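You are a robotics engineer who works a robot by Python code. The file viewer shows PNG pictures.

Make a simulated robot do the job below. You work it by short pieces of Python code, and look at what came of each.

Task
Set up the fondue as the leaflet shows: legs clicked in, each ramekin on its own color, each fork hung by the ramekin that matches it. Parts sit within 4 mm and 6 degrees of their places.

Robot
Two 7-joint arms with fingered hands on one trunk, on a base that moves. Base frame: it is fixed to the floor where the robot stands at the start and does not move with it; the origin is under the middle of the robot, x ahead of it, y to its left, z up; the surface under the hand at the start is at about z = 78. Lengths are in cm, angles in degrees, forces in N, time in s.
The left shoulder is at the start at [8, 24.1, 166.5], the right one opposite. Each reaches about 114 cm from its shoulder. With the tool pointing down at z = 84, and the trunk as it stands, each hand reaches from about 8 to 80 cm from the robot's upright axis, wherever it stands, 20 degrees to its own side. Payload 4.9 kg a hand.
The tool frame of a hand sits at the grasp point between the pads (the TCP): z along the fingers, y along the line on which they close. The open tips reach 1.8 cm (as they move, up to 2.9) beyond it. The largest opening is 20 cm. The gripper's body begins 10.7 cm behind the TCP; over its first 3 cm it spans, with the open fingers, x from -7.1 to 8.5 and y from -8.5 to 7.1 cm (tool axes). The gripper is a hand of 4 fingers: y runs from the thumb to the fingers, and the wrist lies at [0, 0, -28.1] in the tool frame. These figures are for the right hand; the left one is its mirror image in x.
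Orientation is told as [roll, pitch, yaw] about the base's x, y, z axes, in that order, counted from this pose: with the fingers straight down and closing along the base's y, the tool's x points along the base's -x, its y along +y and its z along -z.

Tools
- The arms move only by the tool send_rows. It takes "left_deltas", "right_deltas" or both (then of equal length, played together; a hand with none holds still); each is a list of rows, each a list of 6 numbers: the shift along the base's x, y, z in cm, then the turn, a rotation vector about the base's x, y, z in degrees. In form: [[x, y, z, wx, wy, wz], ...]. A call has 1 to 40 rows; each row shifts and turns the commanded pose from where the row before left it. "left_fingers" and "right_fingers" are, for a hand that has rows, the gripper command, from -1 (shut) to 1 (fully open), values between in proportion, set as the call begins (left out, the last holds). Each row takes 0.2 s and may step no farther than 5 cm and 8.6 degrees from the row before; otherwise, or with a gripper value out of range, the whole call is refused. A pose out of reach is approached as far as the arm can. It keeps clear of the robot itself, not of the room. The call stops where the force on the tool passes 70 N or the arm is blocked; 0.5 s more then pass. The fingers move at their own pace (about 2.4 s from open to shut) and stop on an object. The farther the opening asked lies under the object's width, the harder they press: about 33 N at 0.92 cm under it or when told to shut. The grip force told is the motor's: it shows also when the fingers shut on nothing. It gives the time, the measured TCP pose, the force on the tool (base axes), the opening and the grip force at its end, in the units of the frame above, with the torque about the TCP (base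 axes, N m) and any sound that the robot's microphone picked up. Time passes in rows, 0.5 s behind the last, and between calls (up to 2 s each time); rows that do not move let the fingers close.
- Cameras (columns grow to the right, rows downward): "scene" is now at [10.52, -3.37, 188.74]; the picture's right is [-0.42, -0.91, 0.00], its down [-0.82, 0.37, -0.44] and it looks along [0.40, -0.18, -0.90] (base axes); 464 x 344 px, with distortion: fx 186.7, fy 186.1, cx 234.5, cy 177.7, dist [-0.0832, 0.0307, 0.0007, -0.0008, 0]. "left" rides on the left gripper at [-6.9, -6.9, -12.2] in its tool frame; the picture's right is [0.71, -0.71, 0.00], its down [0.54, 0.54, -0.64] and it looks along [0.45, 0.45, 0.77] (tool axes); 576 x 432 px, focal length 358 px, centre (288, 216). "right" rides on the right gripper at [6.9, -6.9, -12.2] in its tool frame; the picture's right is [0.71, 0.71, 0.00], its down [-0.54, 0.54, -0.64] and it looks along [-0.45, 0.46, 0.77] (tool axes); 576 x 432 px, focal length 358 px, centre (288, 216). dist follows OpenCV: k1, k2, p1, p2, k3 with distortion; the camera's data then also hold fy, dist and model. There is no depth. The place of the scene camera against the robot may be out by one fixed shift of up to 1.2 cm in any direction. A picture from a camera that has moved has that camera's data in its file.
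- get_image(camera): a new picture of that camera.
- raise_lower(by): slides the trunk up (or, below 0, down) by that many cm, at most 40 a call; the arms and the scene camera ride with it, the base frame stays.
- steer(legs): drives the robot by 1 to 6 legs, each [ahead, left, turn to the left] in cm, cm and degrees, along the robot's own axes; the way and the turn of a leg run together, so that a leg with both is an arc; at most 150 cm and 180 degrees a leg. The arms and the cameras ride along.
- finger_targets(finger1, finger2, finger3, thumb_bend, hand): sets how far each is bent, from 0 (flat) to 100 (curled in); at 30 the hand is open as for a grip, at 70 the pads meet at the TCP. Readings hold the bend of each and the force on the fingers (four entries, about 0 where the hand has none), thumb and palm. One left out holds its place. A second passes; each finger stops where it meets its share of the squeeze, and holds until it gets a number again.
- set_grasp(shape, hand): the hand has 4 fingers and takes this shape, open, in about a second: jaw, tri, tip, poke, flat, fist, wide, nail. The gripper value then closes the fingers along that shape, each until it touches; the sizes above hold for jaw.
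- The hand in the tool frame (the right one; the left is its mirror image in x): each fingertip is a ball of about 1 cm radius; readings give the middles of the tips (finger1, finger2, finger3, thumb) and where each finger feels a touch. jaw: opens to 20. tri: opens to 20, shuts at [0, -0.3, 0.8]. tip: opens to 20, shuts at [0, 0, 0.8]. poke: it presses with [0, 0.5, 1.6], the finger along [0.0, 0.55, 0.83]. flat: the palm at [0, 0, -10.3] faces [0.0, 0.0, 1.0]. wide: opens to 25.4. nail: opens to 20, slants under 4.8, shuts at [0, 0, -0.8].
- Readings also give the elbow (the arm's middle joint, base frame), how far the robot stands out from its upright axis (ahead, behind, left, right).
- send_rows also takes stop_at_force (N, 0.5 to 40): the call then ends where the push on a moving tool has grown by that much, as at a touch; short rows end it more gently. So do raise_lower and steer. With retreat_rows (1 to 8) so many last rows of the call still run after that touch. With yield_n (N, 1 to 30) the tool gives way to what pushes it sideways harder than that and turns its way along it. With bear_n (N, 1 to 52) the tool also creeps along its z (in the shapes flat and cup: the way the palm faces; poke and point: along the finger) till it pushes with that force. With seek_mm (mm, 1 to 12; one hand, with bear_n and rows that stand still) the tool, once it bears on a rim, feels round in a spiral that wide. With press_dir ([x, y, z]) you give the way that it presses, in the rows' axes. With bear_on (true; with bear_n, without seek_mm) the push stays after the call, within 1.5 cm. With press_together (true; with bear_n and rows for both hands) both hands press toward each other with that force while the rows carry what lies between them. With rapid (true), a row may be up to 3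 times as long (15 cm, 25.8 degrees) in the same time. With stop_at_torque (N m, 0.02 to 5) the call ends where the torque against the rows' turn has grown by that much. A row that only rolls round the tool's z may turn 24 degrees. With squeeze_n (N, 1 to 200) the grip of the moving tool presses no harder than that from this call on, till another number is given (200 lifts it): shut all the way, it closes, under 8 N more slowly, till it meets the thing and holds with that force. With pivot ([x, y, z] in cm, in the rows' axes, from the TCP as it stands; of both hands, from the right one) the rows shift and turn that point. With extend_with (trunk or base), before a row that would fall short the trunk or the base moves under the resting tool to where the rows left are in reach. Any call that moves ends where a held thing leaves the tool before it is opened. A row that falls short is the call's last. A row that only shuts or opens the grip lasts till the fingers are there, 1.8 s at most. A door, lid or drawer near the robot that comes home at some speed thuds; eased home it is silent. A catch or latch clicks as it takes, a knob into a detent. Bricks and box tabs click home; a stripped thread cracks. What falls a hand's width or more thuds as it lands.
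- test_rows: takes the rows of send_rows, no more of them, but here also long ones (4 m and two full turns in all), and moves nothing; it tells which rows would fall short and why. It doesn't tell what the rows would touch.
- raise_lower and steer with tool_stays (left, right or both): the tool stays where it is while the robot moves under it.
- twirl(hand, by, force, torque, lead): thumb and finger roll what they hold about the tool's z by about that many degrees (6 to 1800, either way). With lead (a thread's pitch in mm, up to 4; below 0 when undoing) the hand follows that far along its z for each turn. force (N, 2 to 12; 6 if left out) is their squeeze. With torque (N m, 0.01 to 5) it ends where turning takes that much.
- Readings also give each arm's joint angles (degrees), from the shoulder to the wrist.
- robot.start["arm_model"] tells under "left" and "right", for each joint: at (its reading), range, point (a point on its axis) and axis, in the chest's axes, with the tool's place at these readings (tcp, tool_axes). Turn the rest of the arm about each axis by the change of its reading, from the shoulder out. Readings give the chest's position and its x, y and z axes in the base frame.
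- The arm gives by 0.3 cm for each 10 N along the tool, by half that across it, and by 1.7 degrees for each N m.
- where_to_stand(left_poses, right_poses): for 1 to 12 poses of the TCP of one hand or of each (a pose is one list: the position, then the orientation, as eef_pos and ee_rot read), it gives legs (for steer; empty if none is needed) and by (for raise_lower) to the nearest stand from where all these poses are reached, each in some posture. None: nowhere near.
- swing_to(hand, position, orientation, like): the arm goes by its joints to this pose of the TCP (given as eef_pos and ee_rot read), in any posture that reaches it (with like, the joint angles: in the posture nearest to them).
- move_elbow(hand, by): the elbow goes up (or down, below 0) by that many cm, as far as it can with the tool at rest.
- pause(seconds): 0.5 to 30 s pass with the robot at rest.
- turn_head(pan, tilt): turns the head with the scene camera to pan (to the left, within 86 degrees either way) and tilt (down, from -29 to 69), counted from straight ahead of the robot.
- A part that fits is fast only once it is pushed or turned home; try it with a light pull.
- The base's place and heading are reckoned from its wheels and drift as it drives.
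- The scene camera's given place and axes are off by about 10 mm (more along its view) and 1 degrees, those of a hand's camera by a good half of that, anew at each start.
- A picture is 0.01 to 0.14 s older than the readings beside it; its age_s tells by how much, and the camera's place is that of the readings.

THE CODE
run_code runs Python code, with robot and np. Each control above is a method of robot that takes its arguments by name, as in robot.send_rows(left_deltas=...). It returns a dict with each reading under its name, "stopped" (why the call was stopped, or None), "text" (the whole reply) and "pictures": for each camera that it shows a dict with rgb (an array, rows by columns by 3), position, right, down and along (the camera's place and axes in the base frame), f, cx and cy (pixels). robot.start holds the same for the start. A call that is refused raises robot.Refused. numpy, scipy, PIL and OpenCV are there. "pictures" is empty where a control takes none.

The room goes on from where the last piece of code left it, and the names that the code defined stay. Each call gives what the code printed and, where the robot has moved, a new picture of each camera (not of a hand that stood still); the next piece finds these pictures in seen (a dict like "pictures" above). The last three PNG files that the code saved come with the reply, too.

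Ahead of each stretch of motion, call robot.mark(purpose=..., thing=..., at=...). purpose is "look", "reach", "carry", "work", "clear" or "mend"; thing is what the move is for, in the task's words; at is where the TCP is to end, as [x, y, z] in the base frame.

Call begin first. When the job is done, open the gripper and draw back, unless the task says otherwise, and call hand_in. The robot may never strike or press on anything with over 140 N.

Request:
begin()

```text
The code runs in /workdir/runs/start0.
t: 0.0
left_eef_pos: [63.72, 10.57, 111.12]
left_ee_rot: [0.1, 0.1, 0.0]
left_contact_force: [0.5, 0.3, -0.1]
left_torque: [0.0, -0.02, 0.03]
left_gripper_width: 19.98
left_grip_force: 0.1
left_shape: jaw
left_bend: [30.0, 30.0, 30.0, 30.0]
left_finger forces: [0.0, 0.0, 0.0, 0.0, 0.0, 0.0]
left_fingertips: [[-10.96, -0.05, 0.81], [0.01, 10.97, 0.77], [10.96, 0.02, 0.78], [-0.02, -10.97, 0.86]]
left_joint angles: [-1.5, 18.5, -15.0, 97.8, 5.2, -115.5, 108.1]
left_elbow: [26.12, 22.45, 125.65]
right_eef_pos: [61.55, -48.59, 113.0]
right_ee_rot: [0.0, 0.1, 0.0]
right_contact_force: [0.6, 0.1, -0.3]
right_torque: [-0.05, -0.01, -0.01]
right_gripper_width: 19.99
right_grip_force: 0.1
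right_shape: jaw
right_bend: [30.0, 30.0, 30.0, 30.0]
right_finger forces: [0.0, 0.0, 0.0, 0.1, 0.0, 0.0]
right_fingertips: [[10.89, 0.04, 0.81], [0.04, 10.93, 0.76], [-10.9, -0.02, 0.81], [-0.02, -11.01, 0.78]]
right_joint angles: [60.3, 27.3, -48.0, 96.7, 21.9, -113.9, -96.3]
right_elbow: [22.32, -42.57, 128.13]
trunk travel left (down, up): [-68.3, 15.7]
robot x, y, heading: [-0.17, -0.22, -0.0]
stands out: [75.7, 30.0, 31.9, 60.6]
chest position: [0.66, -0.27, 166.55]
chest axes: [[1.0, 0.0, -0.0039], [0.0, 1.0, 0.0014], [0.0039, -0.0014, 1.0]]
head pan, tilt: [-24.6, 63.5]
at 0 s; pictures: scene, right, left
```

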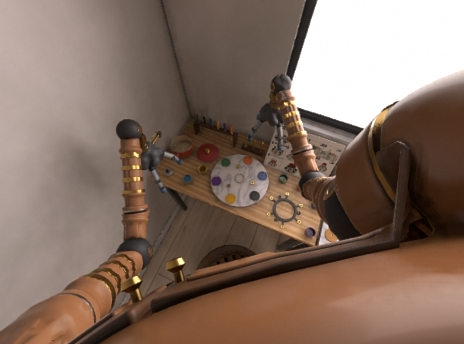

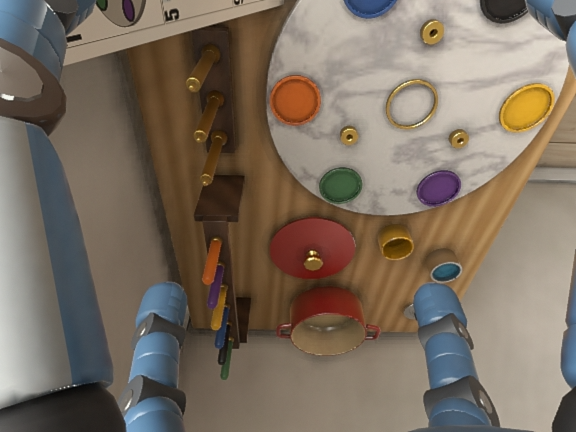

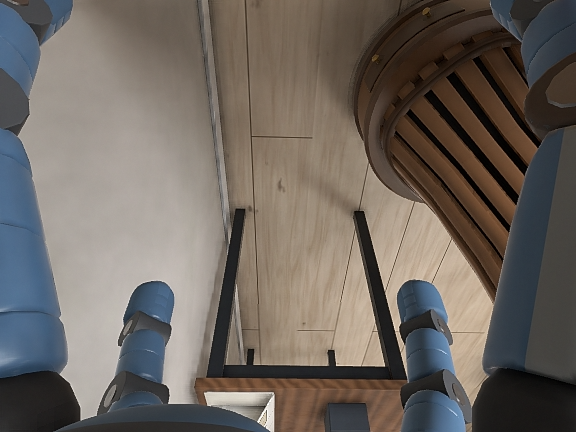

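```python
from PIL import Image
import cv2, os
print(os.getcwd())
print(robot.start.keys())
P=robot.start['pictures']
for k,v in P.items():
    print(k,{a:(b if a!='rgb' else b.shape) for a,b in v.items()})
def save(pic,name,box=None,s=2):
    im=Image.fromarray(np.asarray(pic['rgb']).astype(np.uint8))
    if box: im=im.crop(box)
    im=im.resize((int(im.width*s),int(im.height*s)),Image.LANCZOS)
    im.save(name)
save(P['scene'],'s.png',(140,90,360,260),6)
save(P['right'],'r.png',None,2.5)
print(robot.start['arm_model'])
```

```text
/workdir/runs/start0
dict_keys(['stopped', 'text', 't', 'left_eef_pos', 'left_ee_rot', 'left_contact_force', 'left_torque', 'left_gripper_width', 'left_grip_force', 'left_shape', 'left_bend', 'left_finger forces', 'left_fingertips', 'left_joint angles', 'left_elbow', 'right_eef_pos', 'right_ee_rot', 'right_contact_force', 'right_torque', 'right_gripper_width', 'right_grip_force', 'right_shape', 'right_bend', 'right_finger forces', 'right_fingertips', 'right_joint angles', 'right_elbow', 'trunk travel left (down, up)', 'robot x, y, heading', 'stands out', 'chest position', 'chest axes', 'head pan, tilt', 'pictures', 'arm_model'])
scene {'position': array([ 10.52,  -3.37, 188.74]), 'right': array([-4.156e-01, -9.095e-01,  3.000e-04]), 'down': array([-0.8157,  0.3726, -0.4425]), 'along': array([ 0.4024, -0.1842, -0.8968]), 'f': 186.7, 'cx': 234.5, 'cy': 177.7, 'fy': 186.1, 'dist': array([-0.0832,  0.0307,  0.0007, -0.0008,  0.    ]), 'model': 'radial', 'age_s': 0.087, 'rgb': (344, 464, 3)}
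right {'position': array([ 54.54, -55.54, 125.42]), 'right': array([-0.7078,  0.7064,  0.0011]), 'down': array([0.5424, 0.5425, 0.6414]), 'along': array([ 0.4526,  0.4546, -0.7672]), 'f': 357.5, 'cx': 288.0, 'cy': 216.0, 'age_s': 0.105, 'rgb': (432, 576, 3)}
left {'position': array([ 70.52,   3.76, 123.38]), 'right': array([-7.072e-01, -7.071e-01,  4.000e-04]), 'down': array([-0.5407,  0.541 ,  0.6441]), 'along': array([-0.4557,  0.4552, -0.7649]), 'f': 357.5, 'cx': 288.0, 'cy': 216.0, 'age_s': 0.118, 'rgb': (432, 576, 3)}
{'left': {'at': [-1.54, 18.52, -15.01, 97.78, 5.21, -115.45, 108.07], 'range': [[-107.0, 107.0], [-66.0, 124.0], [-147.0, 147.0], [2.0, 147.0], [-164.0, 164.0], [-115.0, 115.0], [-172.0, 172.0]], 'point': [[7.31, 24.35, 11.04], [7.35, 24.33, 0.01], [11.66, 24.2, -12.7], [25.47, 22.72, -41.05], [38.6, 18.83, -39.0], [62.62, 10.99, -26.76], [62.66, 10.98, -33.76]], 'axis': [[-0.0039, 0.0014, 1.0], [-0.027, -0.9996, 0.0013], [-0.3212, 0.0099, 0.947], [-0.2711, -0.959, -0.0819], [-0.8556, 0.2791, -0.436], [-0.31, -0.9507, -0.0003], [-0.0067, 0.0019, 1.0]], 'slides': [False, False, False, False, False, False, False], 'tcp': [62.81, 10.94, -54.83], 'tool_axes': [[-1.0, -0.0001, -0.0067], [-0.0001, 1.0, -0.0019], [0.0067, -0.0019, -1.0]]}, 'right': {'at': [60.26, 27.32, -48.02, 96.68, 21.92, -113.94, -96.31], 'range': [[-107.0, 107.0], [-66.0, 124.0], [-147.0, 147.0], [2.0, 147.0], [-164.0, 164.0], [-115.0, 115.0], [-172.0, 172.0]], 'point': [[7.31, -23.84, 11.11], [7.35, -23.86, 0.08], [10.45, -29.22, -11.82], [21.58, -42.34, -38.3], [34.94, -45.37, -36.36], [60.37, -48.16, -24.79], [60.41, -48.18, -31.79]], 'axis': [[0.0039, -0.0014, -1.0], [-0.8683, -0.496, -0.0027], [0.2311, -0.3998, -0.887], [-0.2546, -0.9048, 0.3415], [0.9058, -0.0994, 0.412], [-0.1097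, -0.994, 0.0014], [0.0065, -0.0021, -1.0]], 'slides': [False, False, False, False, False, False, False], 'tcp': [60.55, -48.22, -52.86], 'tool_axes': [[-1.0, -0.0003, -0.0065], [-0.0003, 1.0, -0.0021], [0.0065, -0.0021, -1.0]]}}
at 0 s; pictures: s.png, r.png
```

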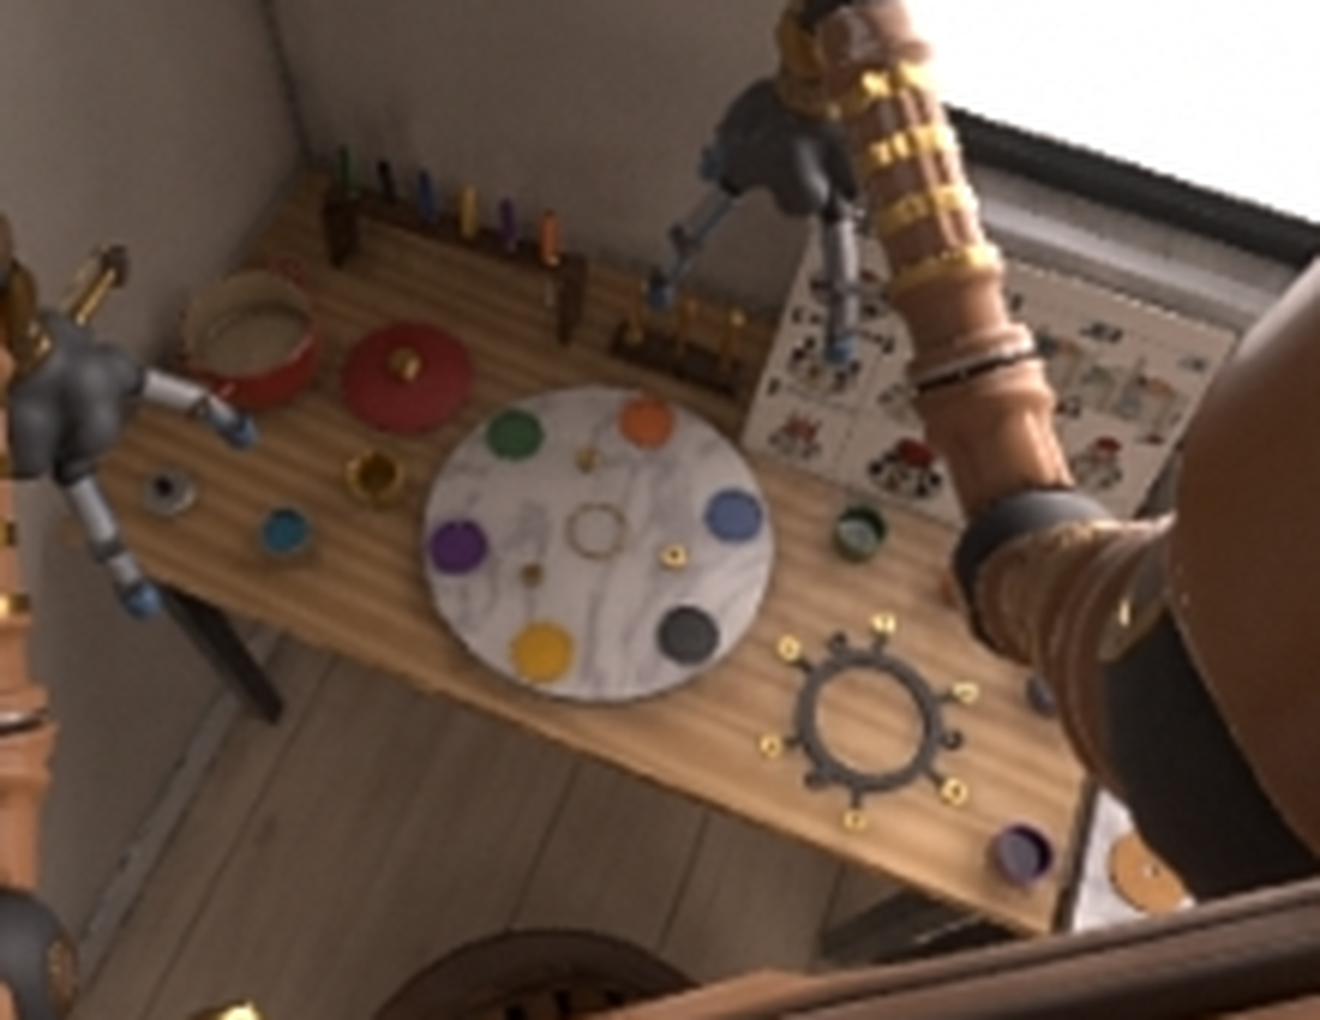

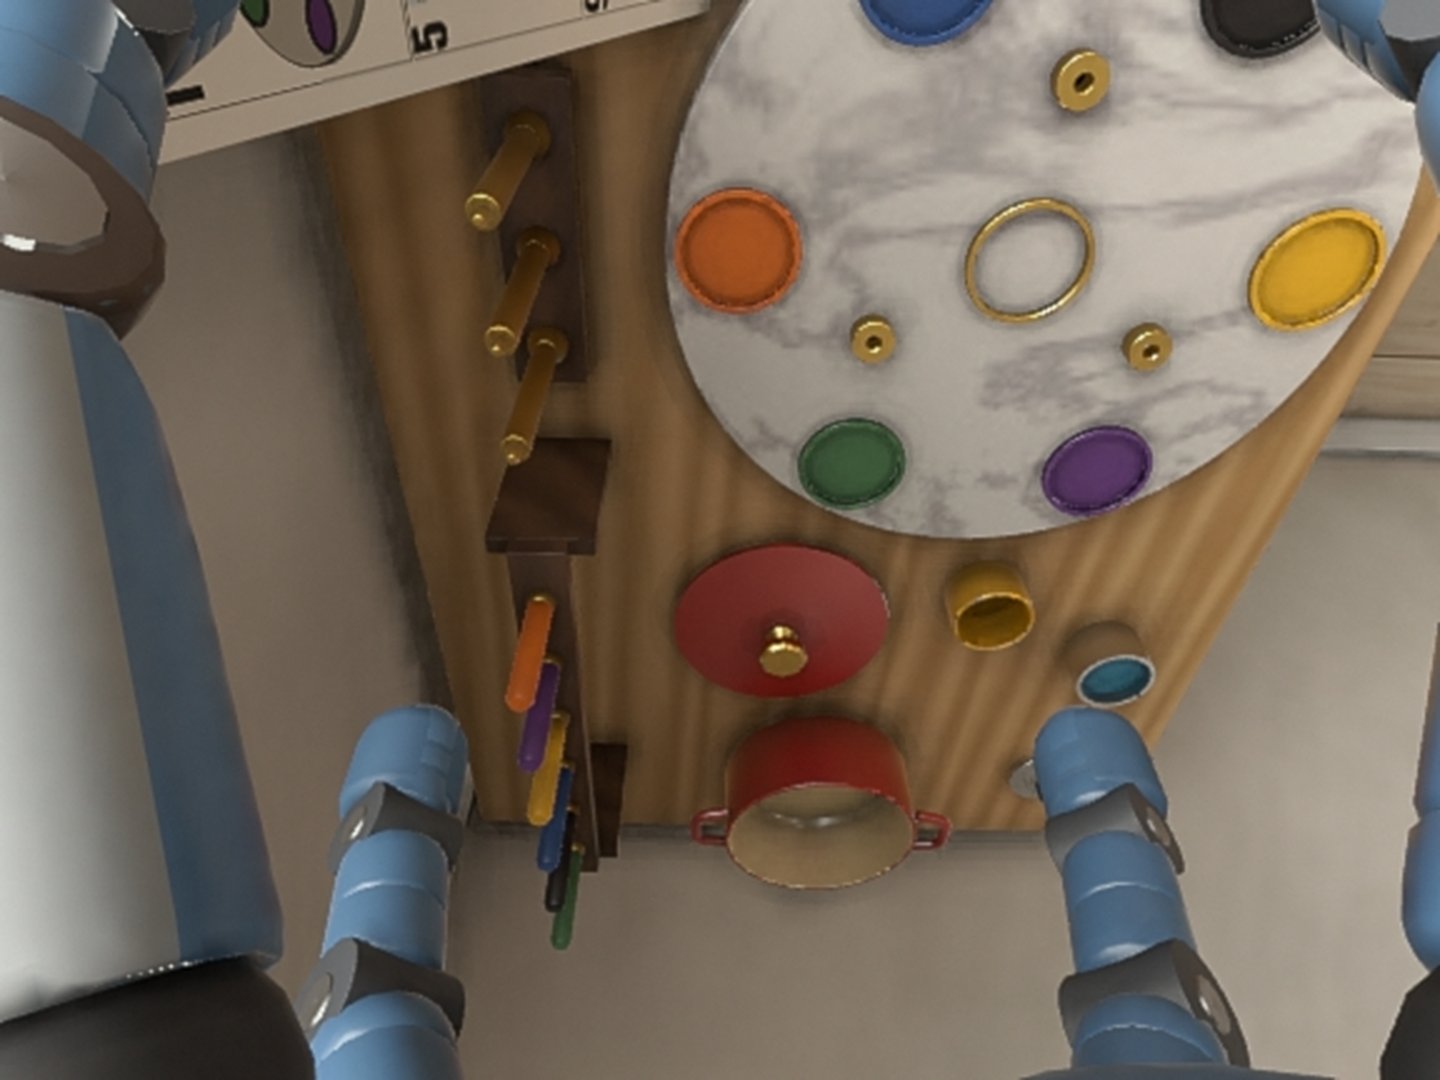

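```python
from scipy.spatial.transform import Rotation as Rot
def ray(pic,u,v):
    if 'dist' in pic and pic['dist'] is not None:
        K=np.array([[pic['f'],0,pic['cx']],[0,pic.get('fy',pic['f']),pic['cy']],[0,0,1.]])
        x,y=cv2.undistortPoints(np.array([[[u,v]]],float),K,np.array(pic['dist'],float))[0,0]
    else:
        x=(u-pic['cx'])/pic['f']; y=(v-pic['cy'])/pic['f']
    d=np.array(pic['right'])*x+np.array(pic['down'])*y+np.array(pic['along'])
    return np.array(pic['position'],float),d/np.linalg.norm(d)
def hit(pic,u,v,z):
    o,d=ray(pic,u,v); return o+d*(z-o[2])/d[2]
def proj(pic,p):
    p=np.atleast_2d(np.array(p,float))-np.array(pic['position'])
    c=np.stack([p@pic['right'],p@pic['down'],p@pic['along']],1)
    x=c[:,0]/c[:,2]; y=c[:,1]/c[:,2]
    if 'dist' in pic:
        k1,k2,p1,p2,k3=pic['dist']; r2=x*x+y*y; f=1+k1*r2+k2*r2*r2+k3*r2**3
        x,y=x*f+2*p1*x*y+p2*(r2+2*x*x), y*f+p1*(r2+2*y*y)+2*p2*x*y
    return np.stack([pic['f']*x+pic['cx'],pic.get('fy',pic['f'])*y+pic['cy']],1)
def tri(obs):
    A=np.zeros((3,3));b=np.zeros(3);R=[]
    for pic,u,v in obs:
        o,d=ray(pic,u,v);M=np.eye(3)-np.outer(d,d);A+=M;b+=M@o;R.append((o,M))
    p=np.linalg.solve(A,b)
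    return p,[round(float(np.linalg.norm(M@(p-o))),2) for o,M in R]
np.set_printoptions(precision=2,suppress=True,linewidth=150)
S0=P['scene'];R0=P['right']
sp=dict(center=(597,531),green=(515,434),orange=(646,422),blue=(734,515),black=(689,635),yellow=(542,652),purple=(458,546),s1=(587,459),s2=(674,555),s3=(532,574),lidknob=(404,364),yram=(375,470),fuel=(286,530),burner=(167,488),gram=(860,528),pram=(1023,853),ring=(868,720),pot=(250,325),tabFL=(55,525),tabFR=(1055,945),tabBL=(315,170),leafBL=(742,440),blueram=(1045,692),oram=(950,590))
rp=dict(center=(1030,260),green=(851,463),orange=(739,250),yellow=(1317,269),purple=(1097,470),s1=(873,342),s2=(1082,81),s3=(1150,350),lidknob=(784,657),yram=(992,622),fuel=(1115,680),pot=(820,835))
for k,(u,v) in sp.items():
    u=140+u/6-.5;v=90+v/6-.5
    s=f"{k:8s} {hit(S0,u,v,78)}"
    if k in rp:
        s+=f" {tri([(S0,u,v),(R0,rp[k][0]/2.5-.5,rp[k][1]/2.5-.5)])}"
    print(s)
save(P['scene'],'s.png',None,3)
```

```text
center   [ 58.77 -28.73  78.  ] (array([ 57.43, -29.13,  78.3 ]), [1.24, 1.24])
green    [ 74.   -25.45  78.  ] (array([ 73.01, -25.61,  77.85]), [0.96, 0.96])
orange   [ 69.19 -39.91  78.  ] (array([ 68.6 , -40.53,  76.93]), [1.1, 1.1])
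blue     [ 54.24 -43.43  78.  ]
black    [ 43.64 -32.35  78.  ]
yellow   [ 48.35 -17.48  78.  ] (array([ 46.74, -17.97,  79.04]), [1.37, 1.37])
purple   [ 63.43 -14.11  78.  ] (array([ 61.95, -14.34,  78.67]), [1.1, 1.1])
s1       [ 67.54 -31.59  78.  ] (array([ 66.32, -31.68,  78.48]), [0.91, 0.91])
s2       [ 52.63 -35.13  78.  ] (array([ 50.91, -35.41,  79.44]), [1.35, 1.35])
s3       [ 56.99 -20.13  78.  ] (array([ 55.33, -20.32,  79.35]), [1.1, 1.1])
lidknob  [ 88.51 -17.27  78.  ] (array([ 86.66, -17.01,  79.82]), [0.47, 0.47])
yram     [76.24 -9.12 78.  ] (array([73.87, -9.12, 80.18]), [0.94, 0.94])
fuel     [73.19  2.52 78.  ] (array([70.59,  2.2 , 80.69]), [0.95, 0.95])
burner   [83.96 13.27 78.  ]
gram     [ 46.98 -55.46  78.  ]
pram     [  9.41 -51.81  78.  ]
ring     [ 27.64 -44.81  78.  ]
pot      [101.92  -2.13  78.  ] (array([96.44, -2.15, 83.91]), [0.47, 0.47])
tabFL    [84.71 26.2  78.  ]
tabFR    [  0.79 -49.74  78.  ]
tabBL    [122.93 -17.51  78.  ]
leafBL   [ 62.43 -48.9   78.  ]
blueram  [ 22.3  -63.36  78.  ]
oram     [ 36.39 -60.54  78.  ]
at 0 s; pictures: s.png
```

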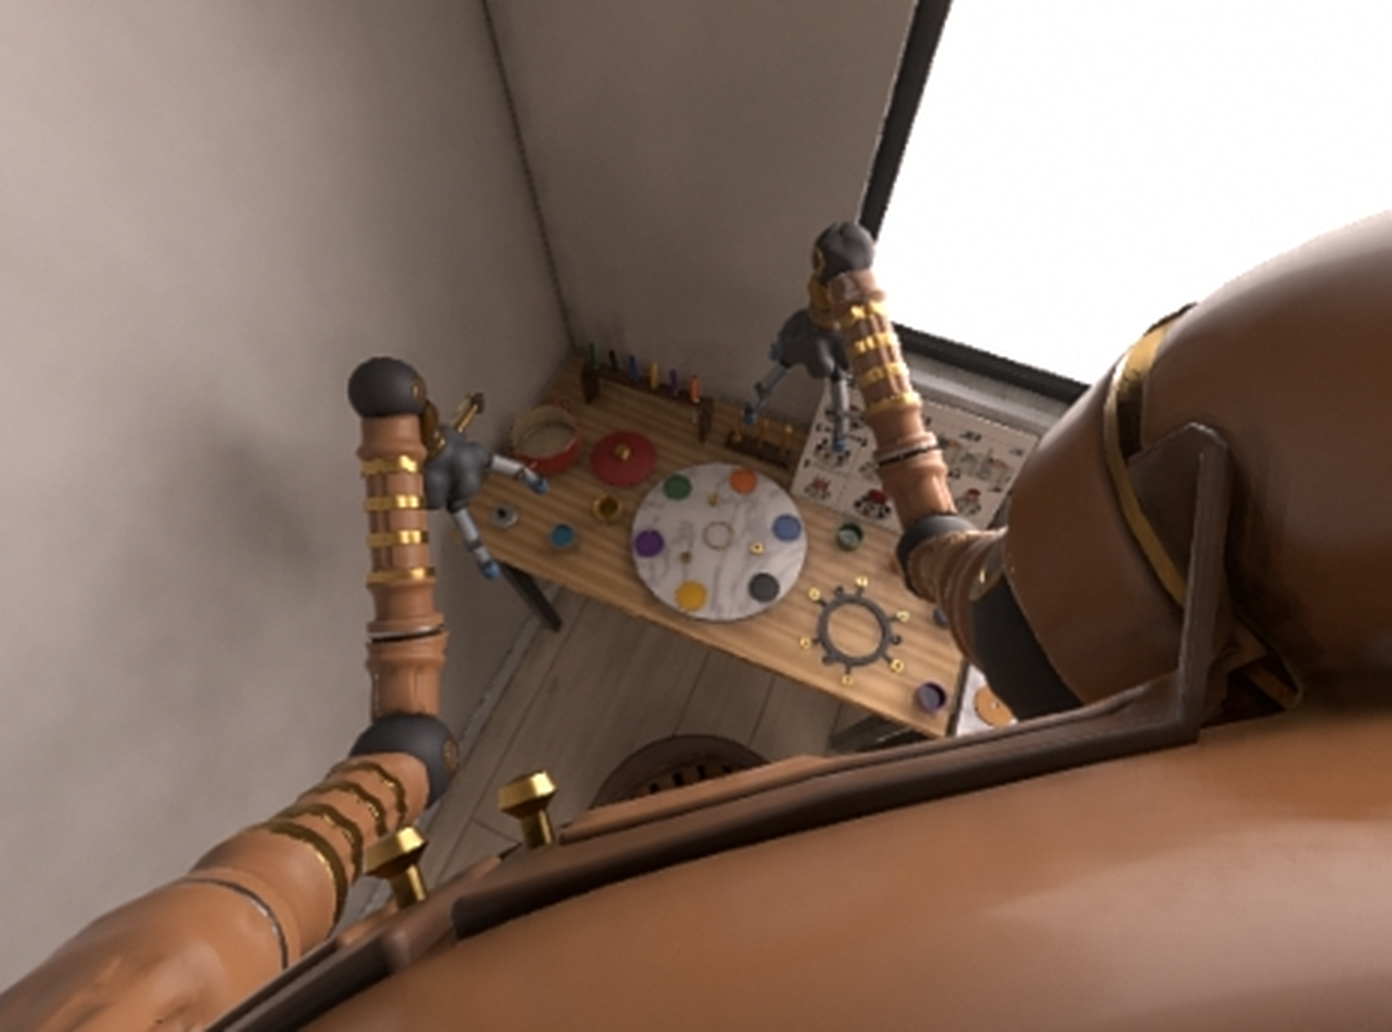

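```python
save(S0,'s.png',(255,115,355,195),12)
save(R0,'r.png',(40,0,320,90),5)
```

```text
at 0 s; pictures: s.png, r.png
```

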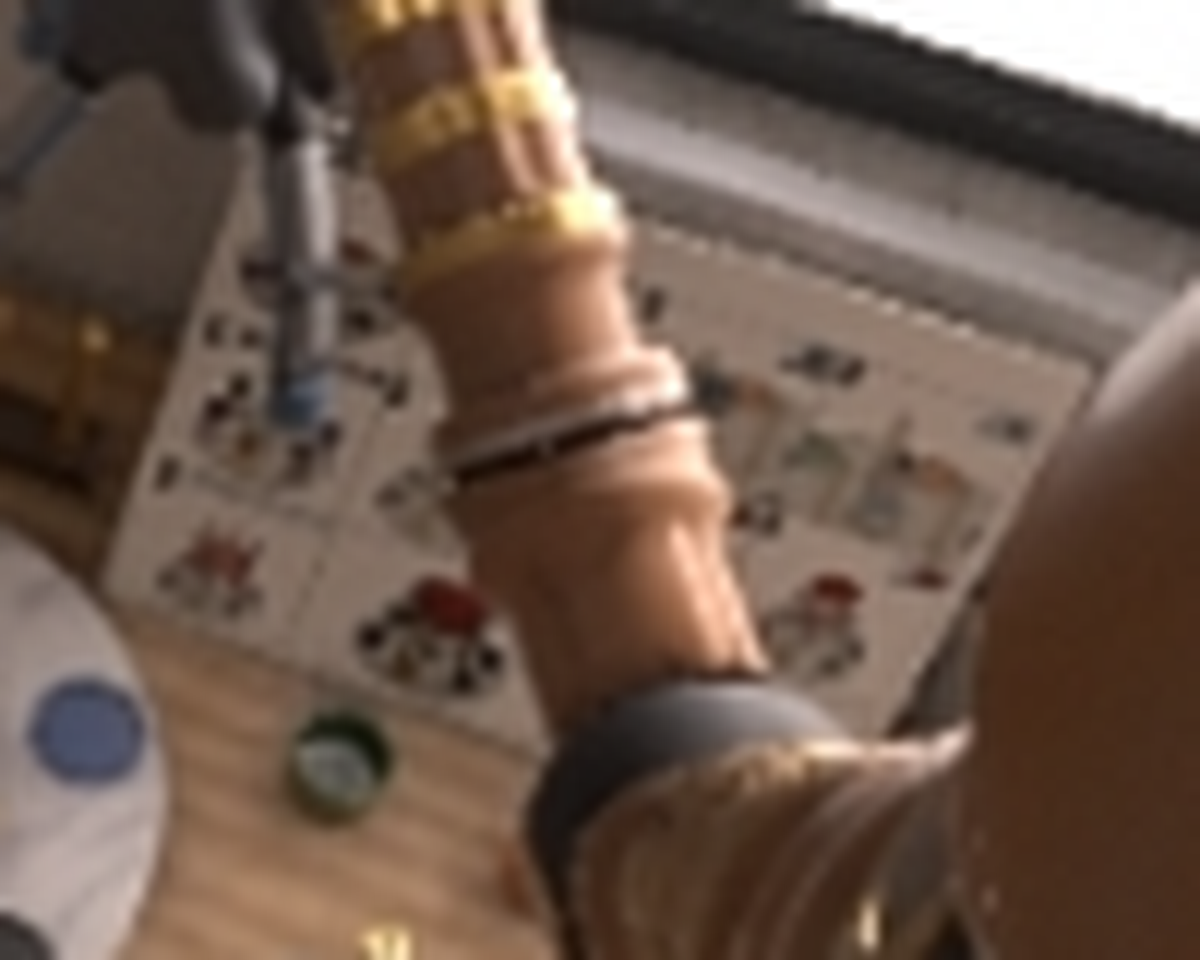

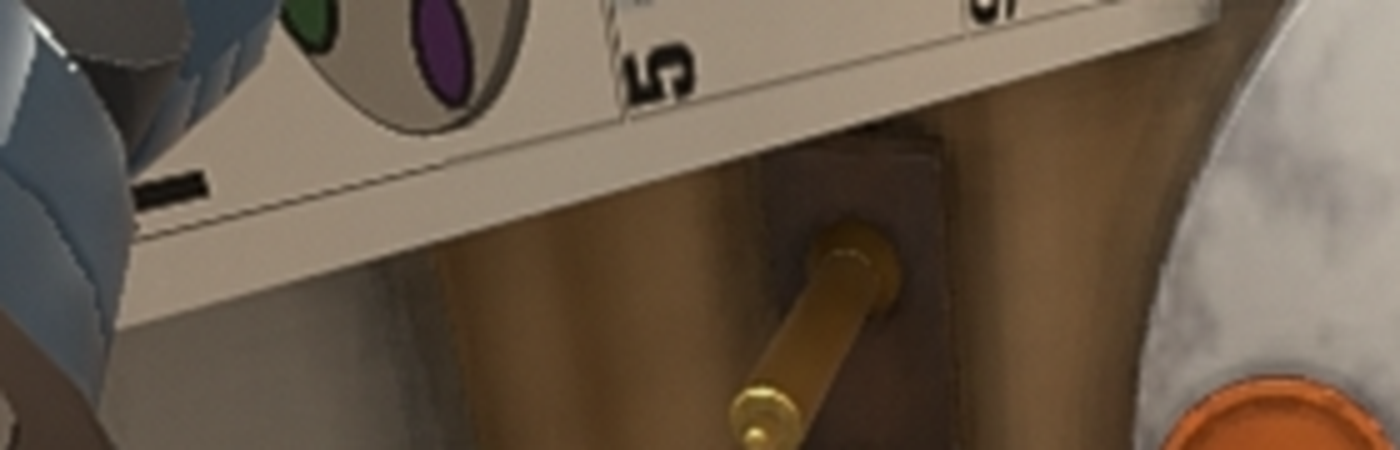

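```python
def s12(u,v): return 255+u/12-.5,115+v/12-.5
def plane(pic,a,b):
    o,d1=ray(pic,*a);_,d2=ray(pic,*b);n=np.cross(d1,d2);return o,n/np.linalg.norm(n)
o,n=plane(R0,(40+1215/5,30/5),(40+120/5,330/5))
for uv in [(105,590),(175,370),(245,150)]:
    a,d=ray(S0,*s12(*uv));print(a+d*((o-a)@n)/(d@n))
print(tri([(S0,*s12(105,590)),(R0,40+1215/5,25/5)]))
print(hit(S0,*s12(105,590),78),hit(S0,*s12(545,755),78))
for z in (85,90,95,100,105): print(z,hit(S0,*s12(1095,370),z),hit(S0,*s12(640,220),z),hit(S0,*s12(255,100),z),hit(R0,40+120/5,330/5,z))
```

```text
[ 65.51 -51.89  70.02]
[ 71.17 -57.69  82.49]
[ 76.2  -62.9   93.81]
(array([ 61.48, -49.66,  76.7 ]), [1.05, 1.05])
[ 61.82 -48.63  78.  ] [ 42.22 -66.03  78.  ]
85 [  47.77 -106.24   85.  ] [ 67.98 -87.58  85.  ] [ 85.52 -71.04  85.  ] [ 80.6  -63.94  85.  ]
90 [  45.98 -101.28   90.  ] [ 65.21 -83.52  90.  ] [ 81.91 -67.78  90.  ] [ 77.37 -62.91  90.  ]
95 [ 44.18 -96.32  95.  ] [ 62.44 -79.46  95.  ] [ 78.29 -64.52  95.  ] [ 74.15 -61.87  95.  ]
100 [ 42.39 -91.36 100.  ] [ 59.67 -75.4  100.  ] [ 74.68 -61.26 100.  ] [ 70.93 -60.83 100.  ]
105 [ 40.59 -86.41 105.  ] [ 56.9  -71.34 105.  ] [ 71.06 -58.   105.  ] [ 67.7  -59.79 105.  ]
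at 0 s; pictures: none, as the robot has not moved
```

```python
def s6(u,v): return 140+u/6-.5,90+v/6-.5
def r25(u,v): return u/2.5-.5,v/2.5-.5
ea=np.array([np.cos(np.radians(42.1)),np.sin(np.radians(42.1)),0]);ed=np.array([ea[1],-ea[0],0])
for k,a,b in [('fo_top',(549,213),(519,700)),('fo_bot',(549,262),(540,600)),('fg_top',(345,150),(561,940)),('fg_bot',(349,195),(578,850)),('leg1top',(738,318),(483,211)),('leg2top',(686,300),(500,341)),('leg1bot',(730,372),(527,135)),('leg3bot',(630,333),(548,345)),('leafTL',None,None)]:
    if a is None: continue
    p,e=tri([(S0,*s6(*a)),(R0,*r25(*b))]);print(k,p,e,'a,d',round(p@ea,1),round(p@ed,1))
for uv in [(320,130),(400,470),(470,810),(1050,830),(1160,740),(1320,450)]:
    p=hit(R0,*r25(*uv),78);print(uv,p,round(p@ea,1),round(p@ed,1))
L0=P['left']
for uv in [(240,210),(360,212)]:
    p=hit(L0,*uv,0);print(uv,p,round(p@ea,1),round(p@ed,1))
save(L0,'l.png',None,2)
```

```text
fo_top [ 88.96 -36.77  94.17] [0.36, 0.36] a,d 41.4 86.9
fo_bot [ 89.08 -36.67  86.06] [0.19, 0.19] a,d 41.5 86.9
fg_top [106.93 -19.34  94.95] [0.2, 0.2] a,d 66.4 86.0
fg_bot [107.37 -18.64  87.44] [0.25, 0.25] a,d 67.2 85.8
leg1top [ 72.24 -52.82  86.38] [0.54, 0.54] a,d 18.2 87.6
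leg2top [ 76.98 -48.6   86.21] [0.57, 0.57] a,d 24.5 87.7
leg1bot [ 71.59 -52.84  76.62] [0.48, 0.48] a,d 17.7 87.2
leg3bot [ 81.29 -44.46  76.15] [1.09, 1.09] a,d 30.5 87.5
(320, 130) [ 77.78 -60.54  78.  ] 17.1 97.1
(400, 470) [ 92.99 -46.42  78.  ] 37.9 96.8
(470, 810) [121.77 -20.95  78.  ] 76.3 97.2
(1050, 830) [85.68 19.86 78.  ] 76.9 42.7
(1160, 740) [71.69 14.52 78.  ] 62.9 37.3
(1320, 450) [50.15 -5.81 78.  ] 33.3 37.9
(240, 210) [14.59 89.81  0.  ] 71.0 -56.9
(360, 212) [-24.1   52.78   0.  ] 17.5 -55.3
at 0 s; pictures: l.png
```

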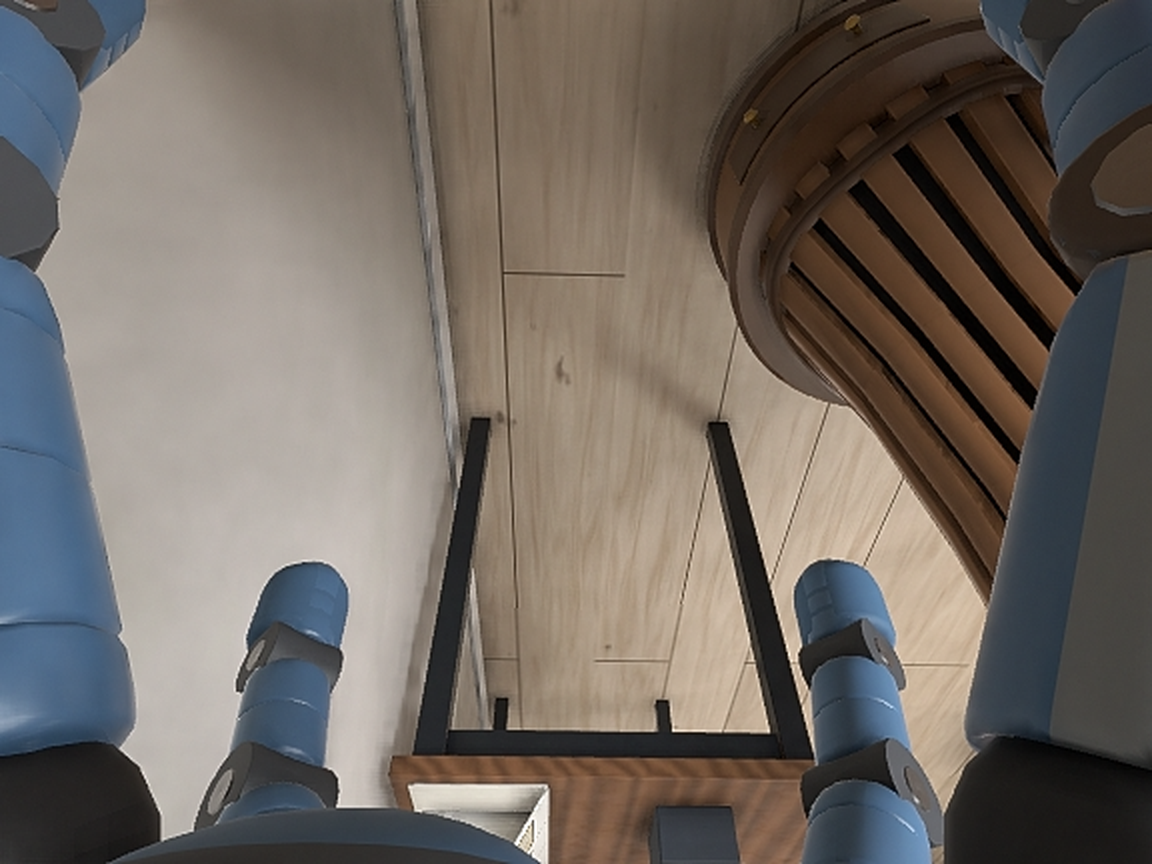

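```python
robot.mark(purpose="reach",thing="fondue set on the table",at=[28.5,-70.9,113])
r=robot.steer(legs=[[18.7,16.8,-47.9]])
print(r['text'])
r=robot.turn_head(pan=0,tilt=63.5)
print(r['text'])
```

```text
t: 2.8
left_eef_pos: [74.1, -31.66, 111.3]
left_ee_rot: [0.2, 0.2, -46.9]
left_contact_force: [-0.3, -0.6, -0.6]
left_torque: [-0.02, -0.01, -0.01]
left_gripper_width: 19.98
left_grip_force: 0.1
left_shape: jaw
left_bend: [30.0, 30.0, 30.0, 30.0]
left_finger forces: [0.1, 0.0, 0.0, 0.1, 0.0, 0.0]
left_fingertips: [[-10.96, -0.05, 0.81], [0.01, 10.97, 0.77], [10.96, 0.02, 0.78], [-0.02, -10.97, 0.86]]
left_joint angles: [-1.6, 18.5, -15.0, 97.8, 5.1, -115.5, 108.1]
left_elbow: [57.41, 3.95, 125.37]
right_eef_pos: [29.26, -70.43, 113.11]
right_ee_rot: [0.0, -0.2, -47.1]
right_contact_force: [-0.5, -0.4, 0.1]
right_torque: [0.01, 0.0, 0.0]
right_gripper_width: 19.99
right_grip_force: 0.1
right_shape: jaw
right_bend: [30.0, 30.0, 30.0, 30.0]
right_finger forces: [0.1, 0.0, 0.0, 0.0, 0.1, 0.0]
right_fingertips: [[10.89, 0.04, 0.81], [0.04, 10.93, 0.76], [-10.9, -0.02, 0.81], [-0.02, -11.01, 0.78]]
right_joint angles: [60.3, 27.3, -48.0, 96.6, 22.0, -114.0, -96.4]
right_elbow: [6.92, -37.67, 128.35]
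trunk travel left (down, up): [-68.3, 15.7]
robot x, y, heading: [23.16, 7.48, -47.0]
stands out: [75.6, 30.0, 31.8, 60.7]
chest position: [23.1, 6.86, 166.63]
chest axes: [[0.6821, -0.7313, -0.0029], [0.7313, 0.6821, 0.0018], [0.0007, -0.0033, 1.0]]
head pan, tilt: [-24.6, 63.5]
t: 4.0
left_eef_pos: [74.26, -31.84, 111.1]
left_ee_rot: [0.1, 0.2, -46.9]
left_contact_force: [0.9, -0.8, 0.0]
left_torque: [0.01, 0.02, -0.01]
left_gripper_width: 19.98
left_grip_force: 0.0
left_shape: jaw
left_bend: [30.0, 30.0, 30.0, 30.0]
left_finger forces: [0.1, 0.0, 0.0, 0.1, 0.0, 0.1]
left_fingertips: [[-10.96, -0.05, 0.81], [0.01, 10.97, 0.77], [10.96, 0.02, 0.78], [-0.02, -10.97, 0.86]]
left_joint angles: [-1.6, 18.5, -15.0, 97.7, 5.2, -115.5, 108.1]
left_elbow: [57.05, 3.84, 125.8]
right_eef_pos: [29.41, -70.39, 113.02]
right_ee_rot: [0.1, 0.2, -46.9]
right_contact_force: [-0.3, -0.1, 0.6]
right_torque: [0.0, 0.02, 0.01]
right_gripper_width: 19.99
right_grip_force: 0.0
right_shape: jaw
right_bend: [30.0, 30.0, 30.0, 30.0]
right_finger forces: [0.1, 0.0, 0.1, 0.1, 0.1, 0.0]
right_fingertips: [[10.89, 0.04, 0.81], [0.04, 10.93, 0.76], [-10.9, -0.02, 0.81], [-0.02, -11.01, 0.78]]
right_joint angles: [60.2, 27.4, -48.0, 96.6, 22.0, -113.9, -96.3]
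right_elbow: [6.92, -37.67, 128.35]
trunk travel left (down, up): [-68.3, 15.7]
robot x, y, heading: [23.18, 7.47, -47.0]
stands out: [75.7, 30.0, 31.9, 60.7]
chest position: [23.32, 6.85, 166.38]
chest axes: [[0.6825, -0.7309, -0.0039], [0.7309, 0.6825, 0.0014], [0.0016, -0.0038, 1.0]]
head pan, tilt: [0.0, 63.5]
at 4 s; pictures: scene, right, left
```

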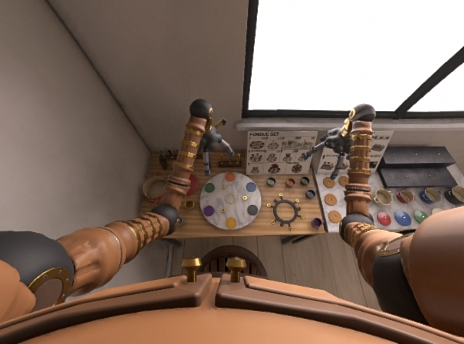

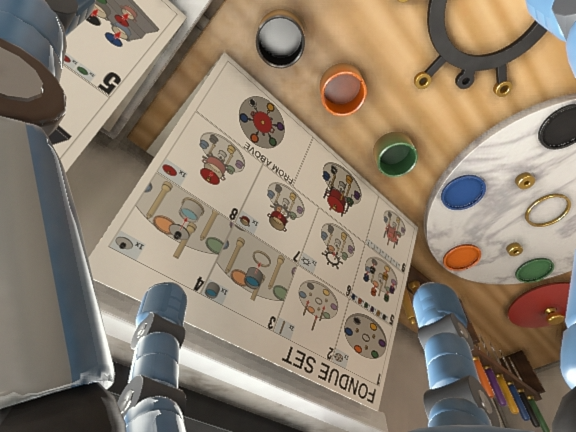

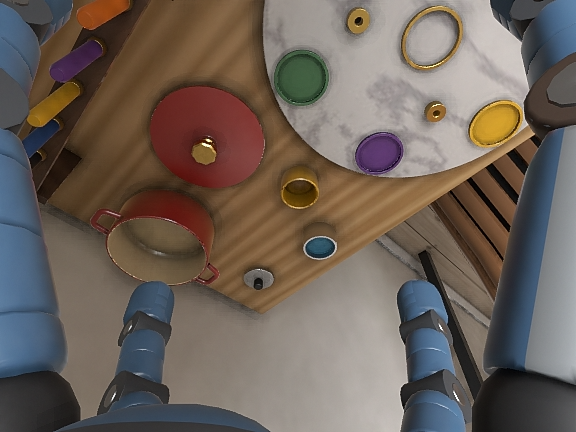

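```python
S1,R1,L1=seen['scene'],seen['right'],seen['left']
src=np.float32([[380,410],[88,260],[226,53],[419,228]])
W,H=1800,1272
M=cv2.getPerspectiveTransform(src,np.float32([[0,0],[W,0],[W,H],[0,H]]))
im=cv2.warpPerspective(np.asarray(R1['rgb']).astype(np.uint8),M,(W,H),flags=cv2.INTER_LANCZOS4)
im=np.clip(im.astype(float)*1.45,0,255).astype(np.uint8)
Image.fromarray(im).save('leaf.png')
save(S1,'s.png',(140,115,350,250),7)
save(L1,'l.png',None,2.5)
```

```text
at 4 s; pictures: leaf.png, s.png, l.png
```

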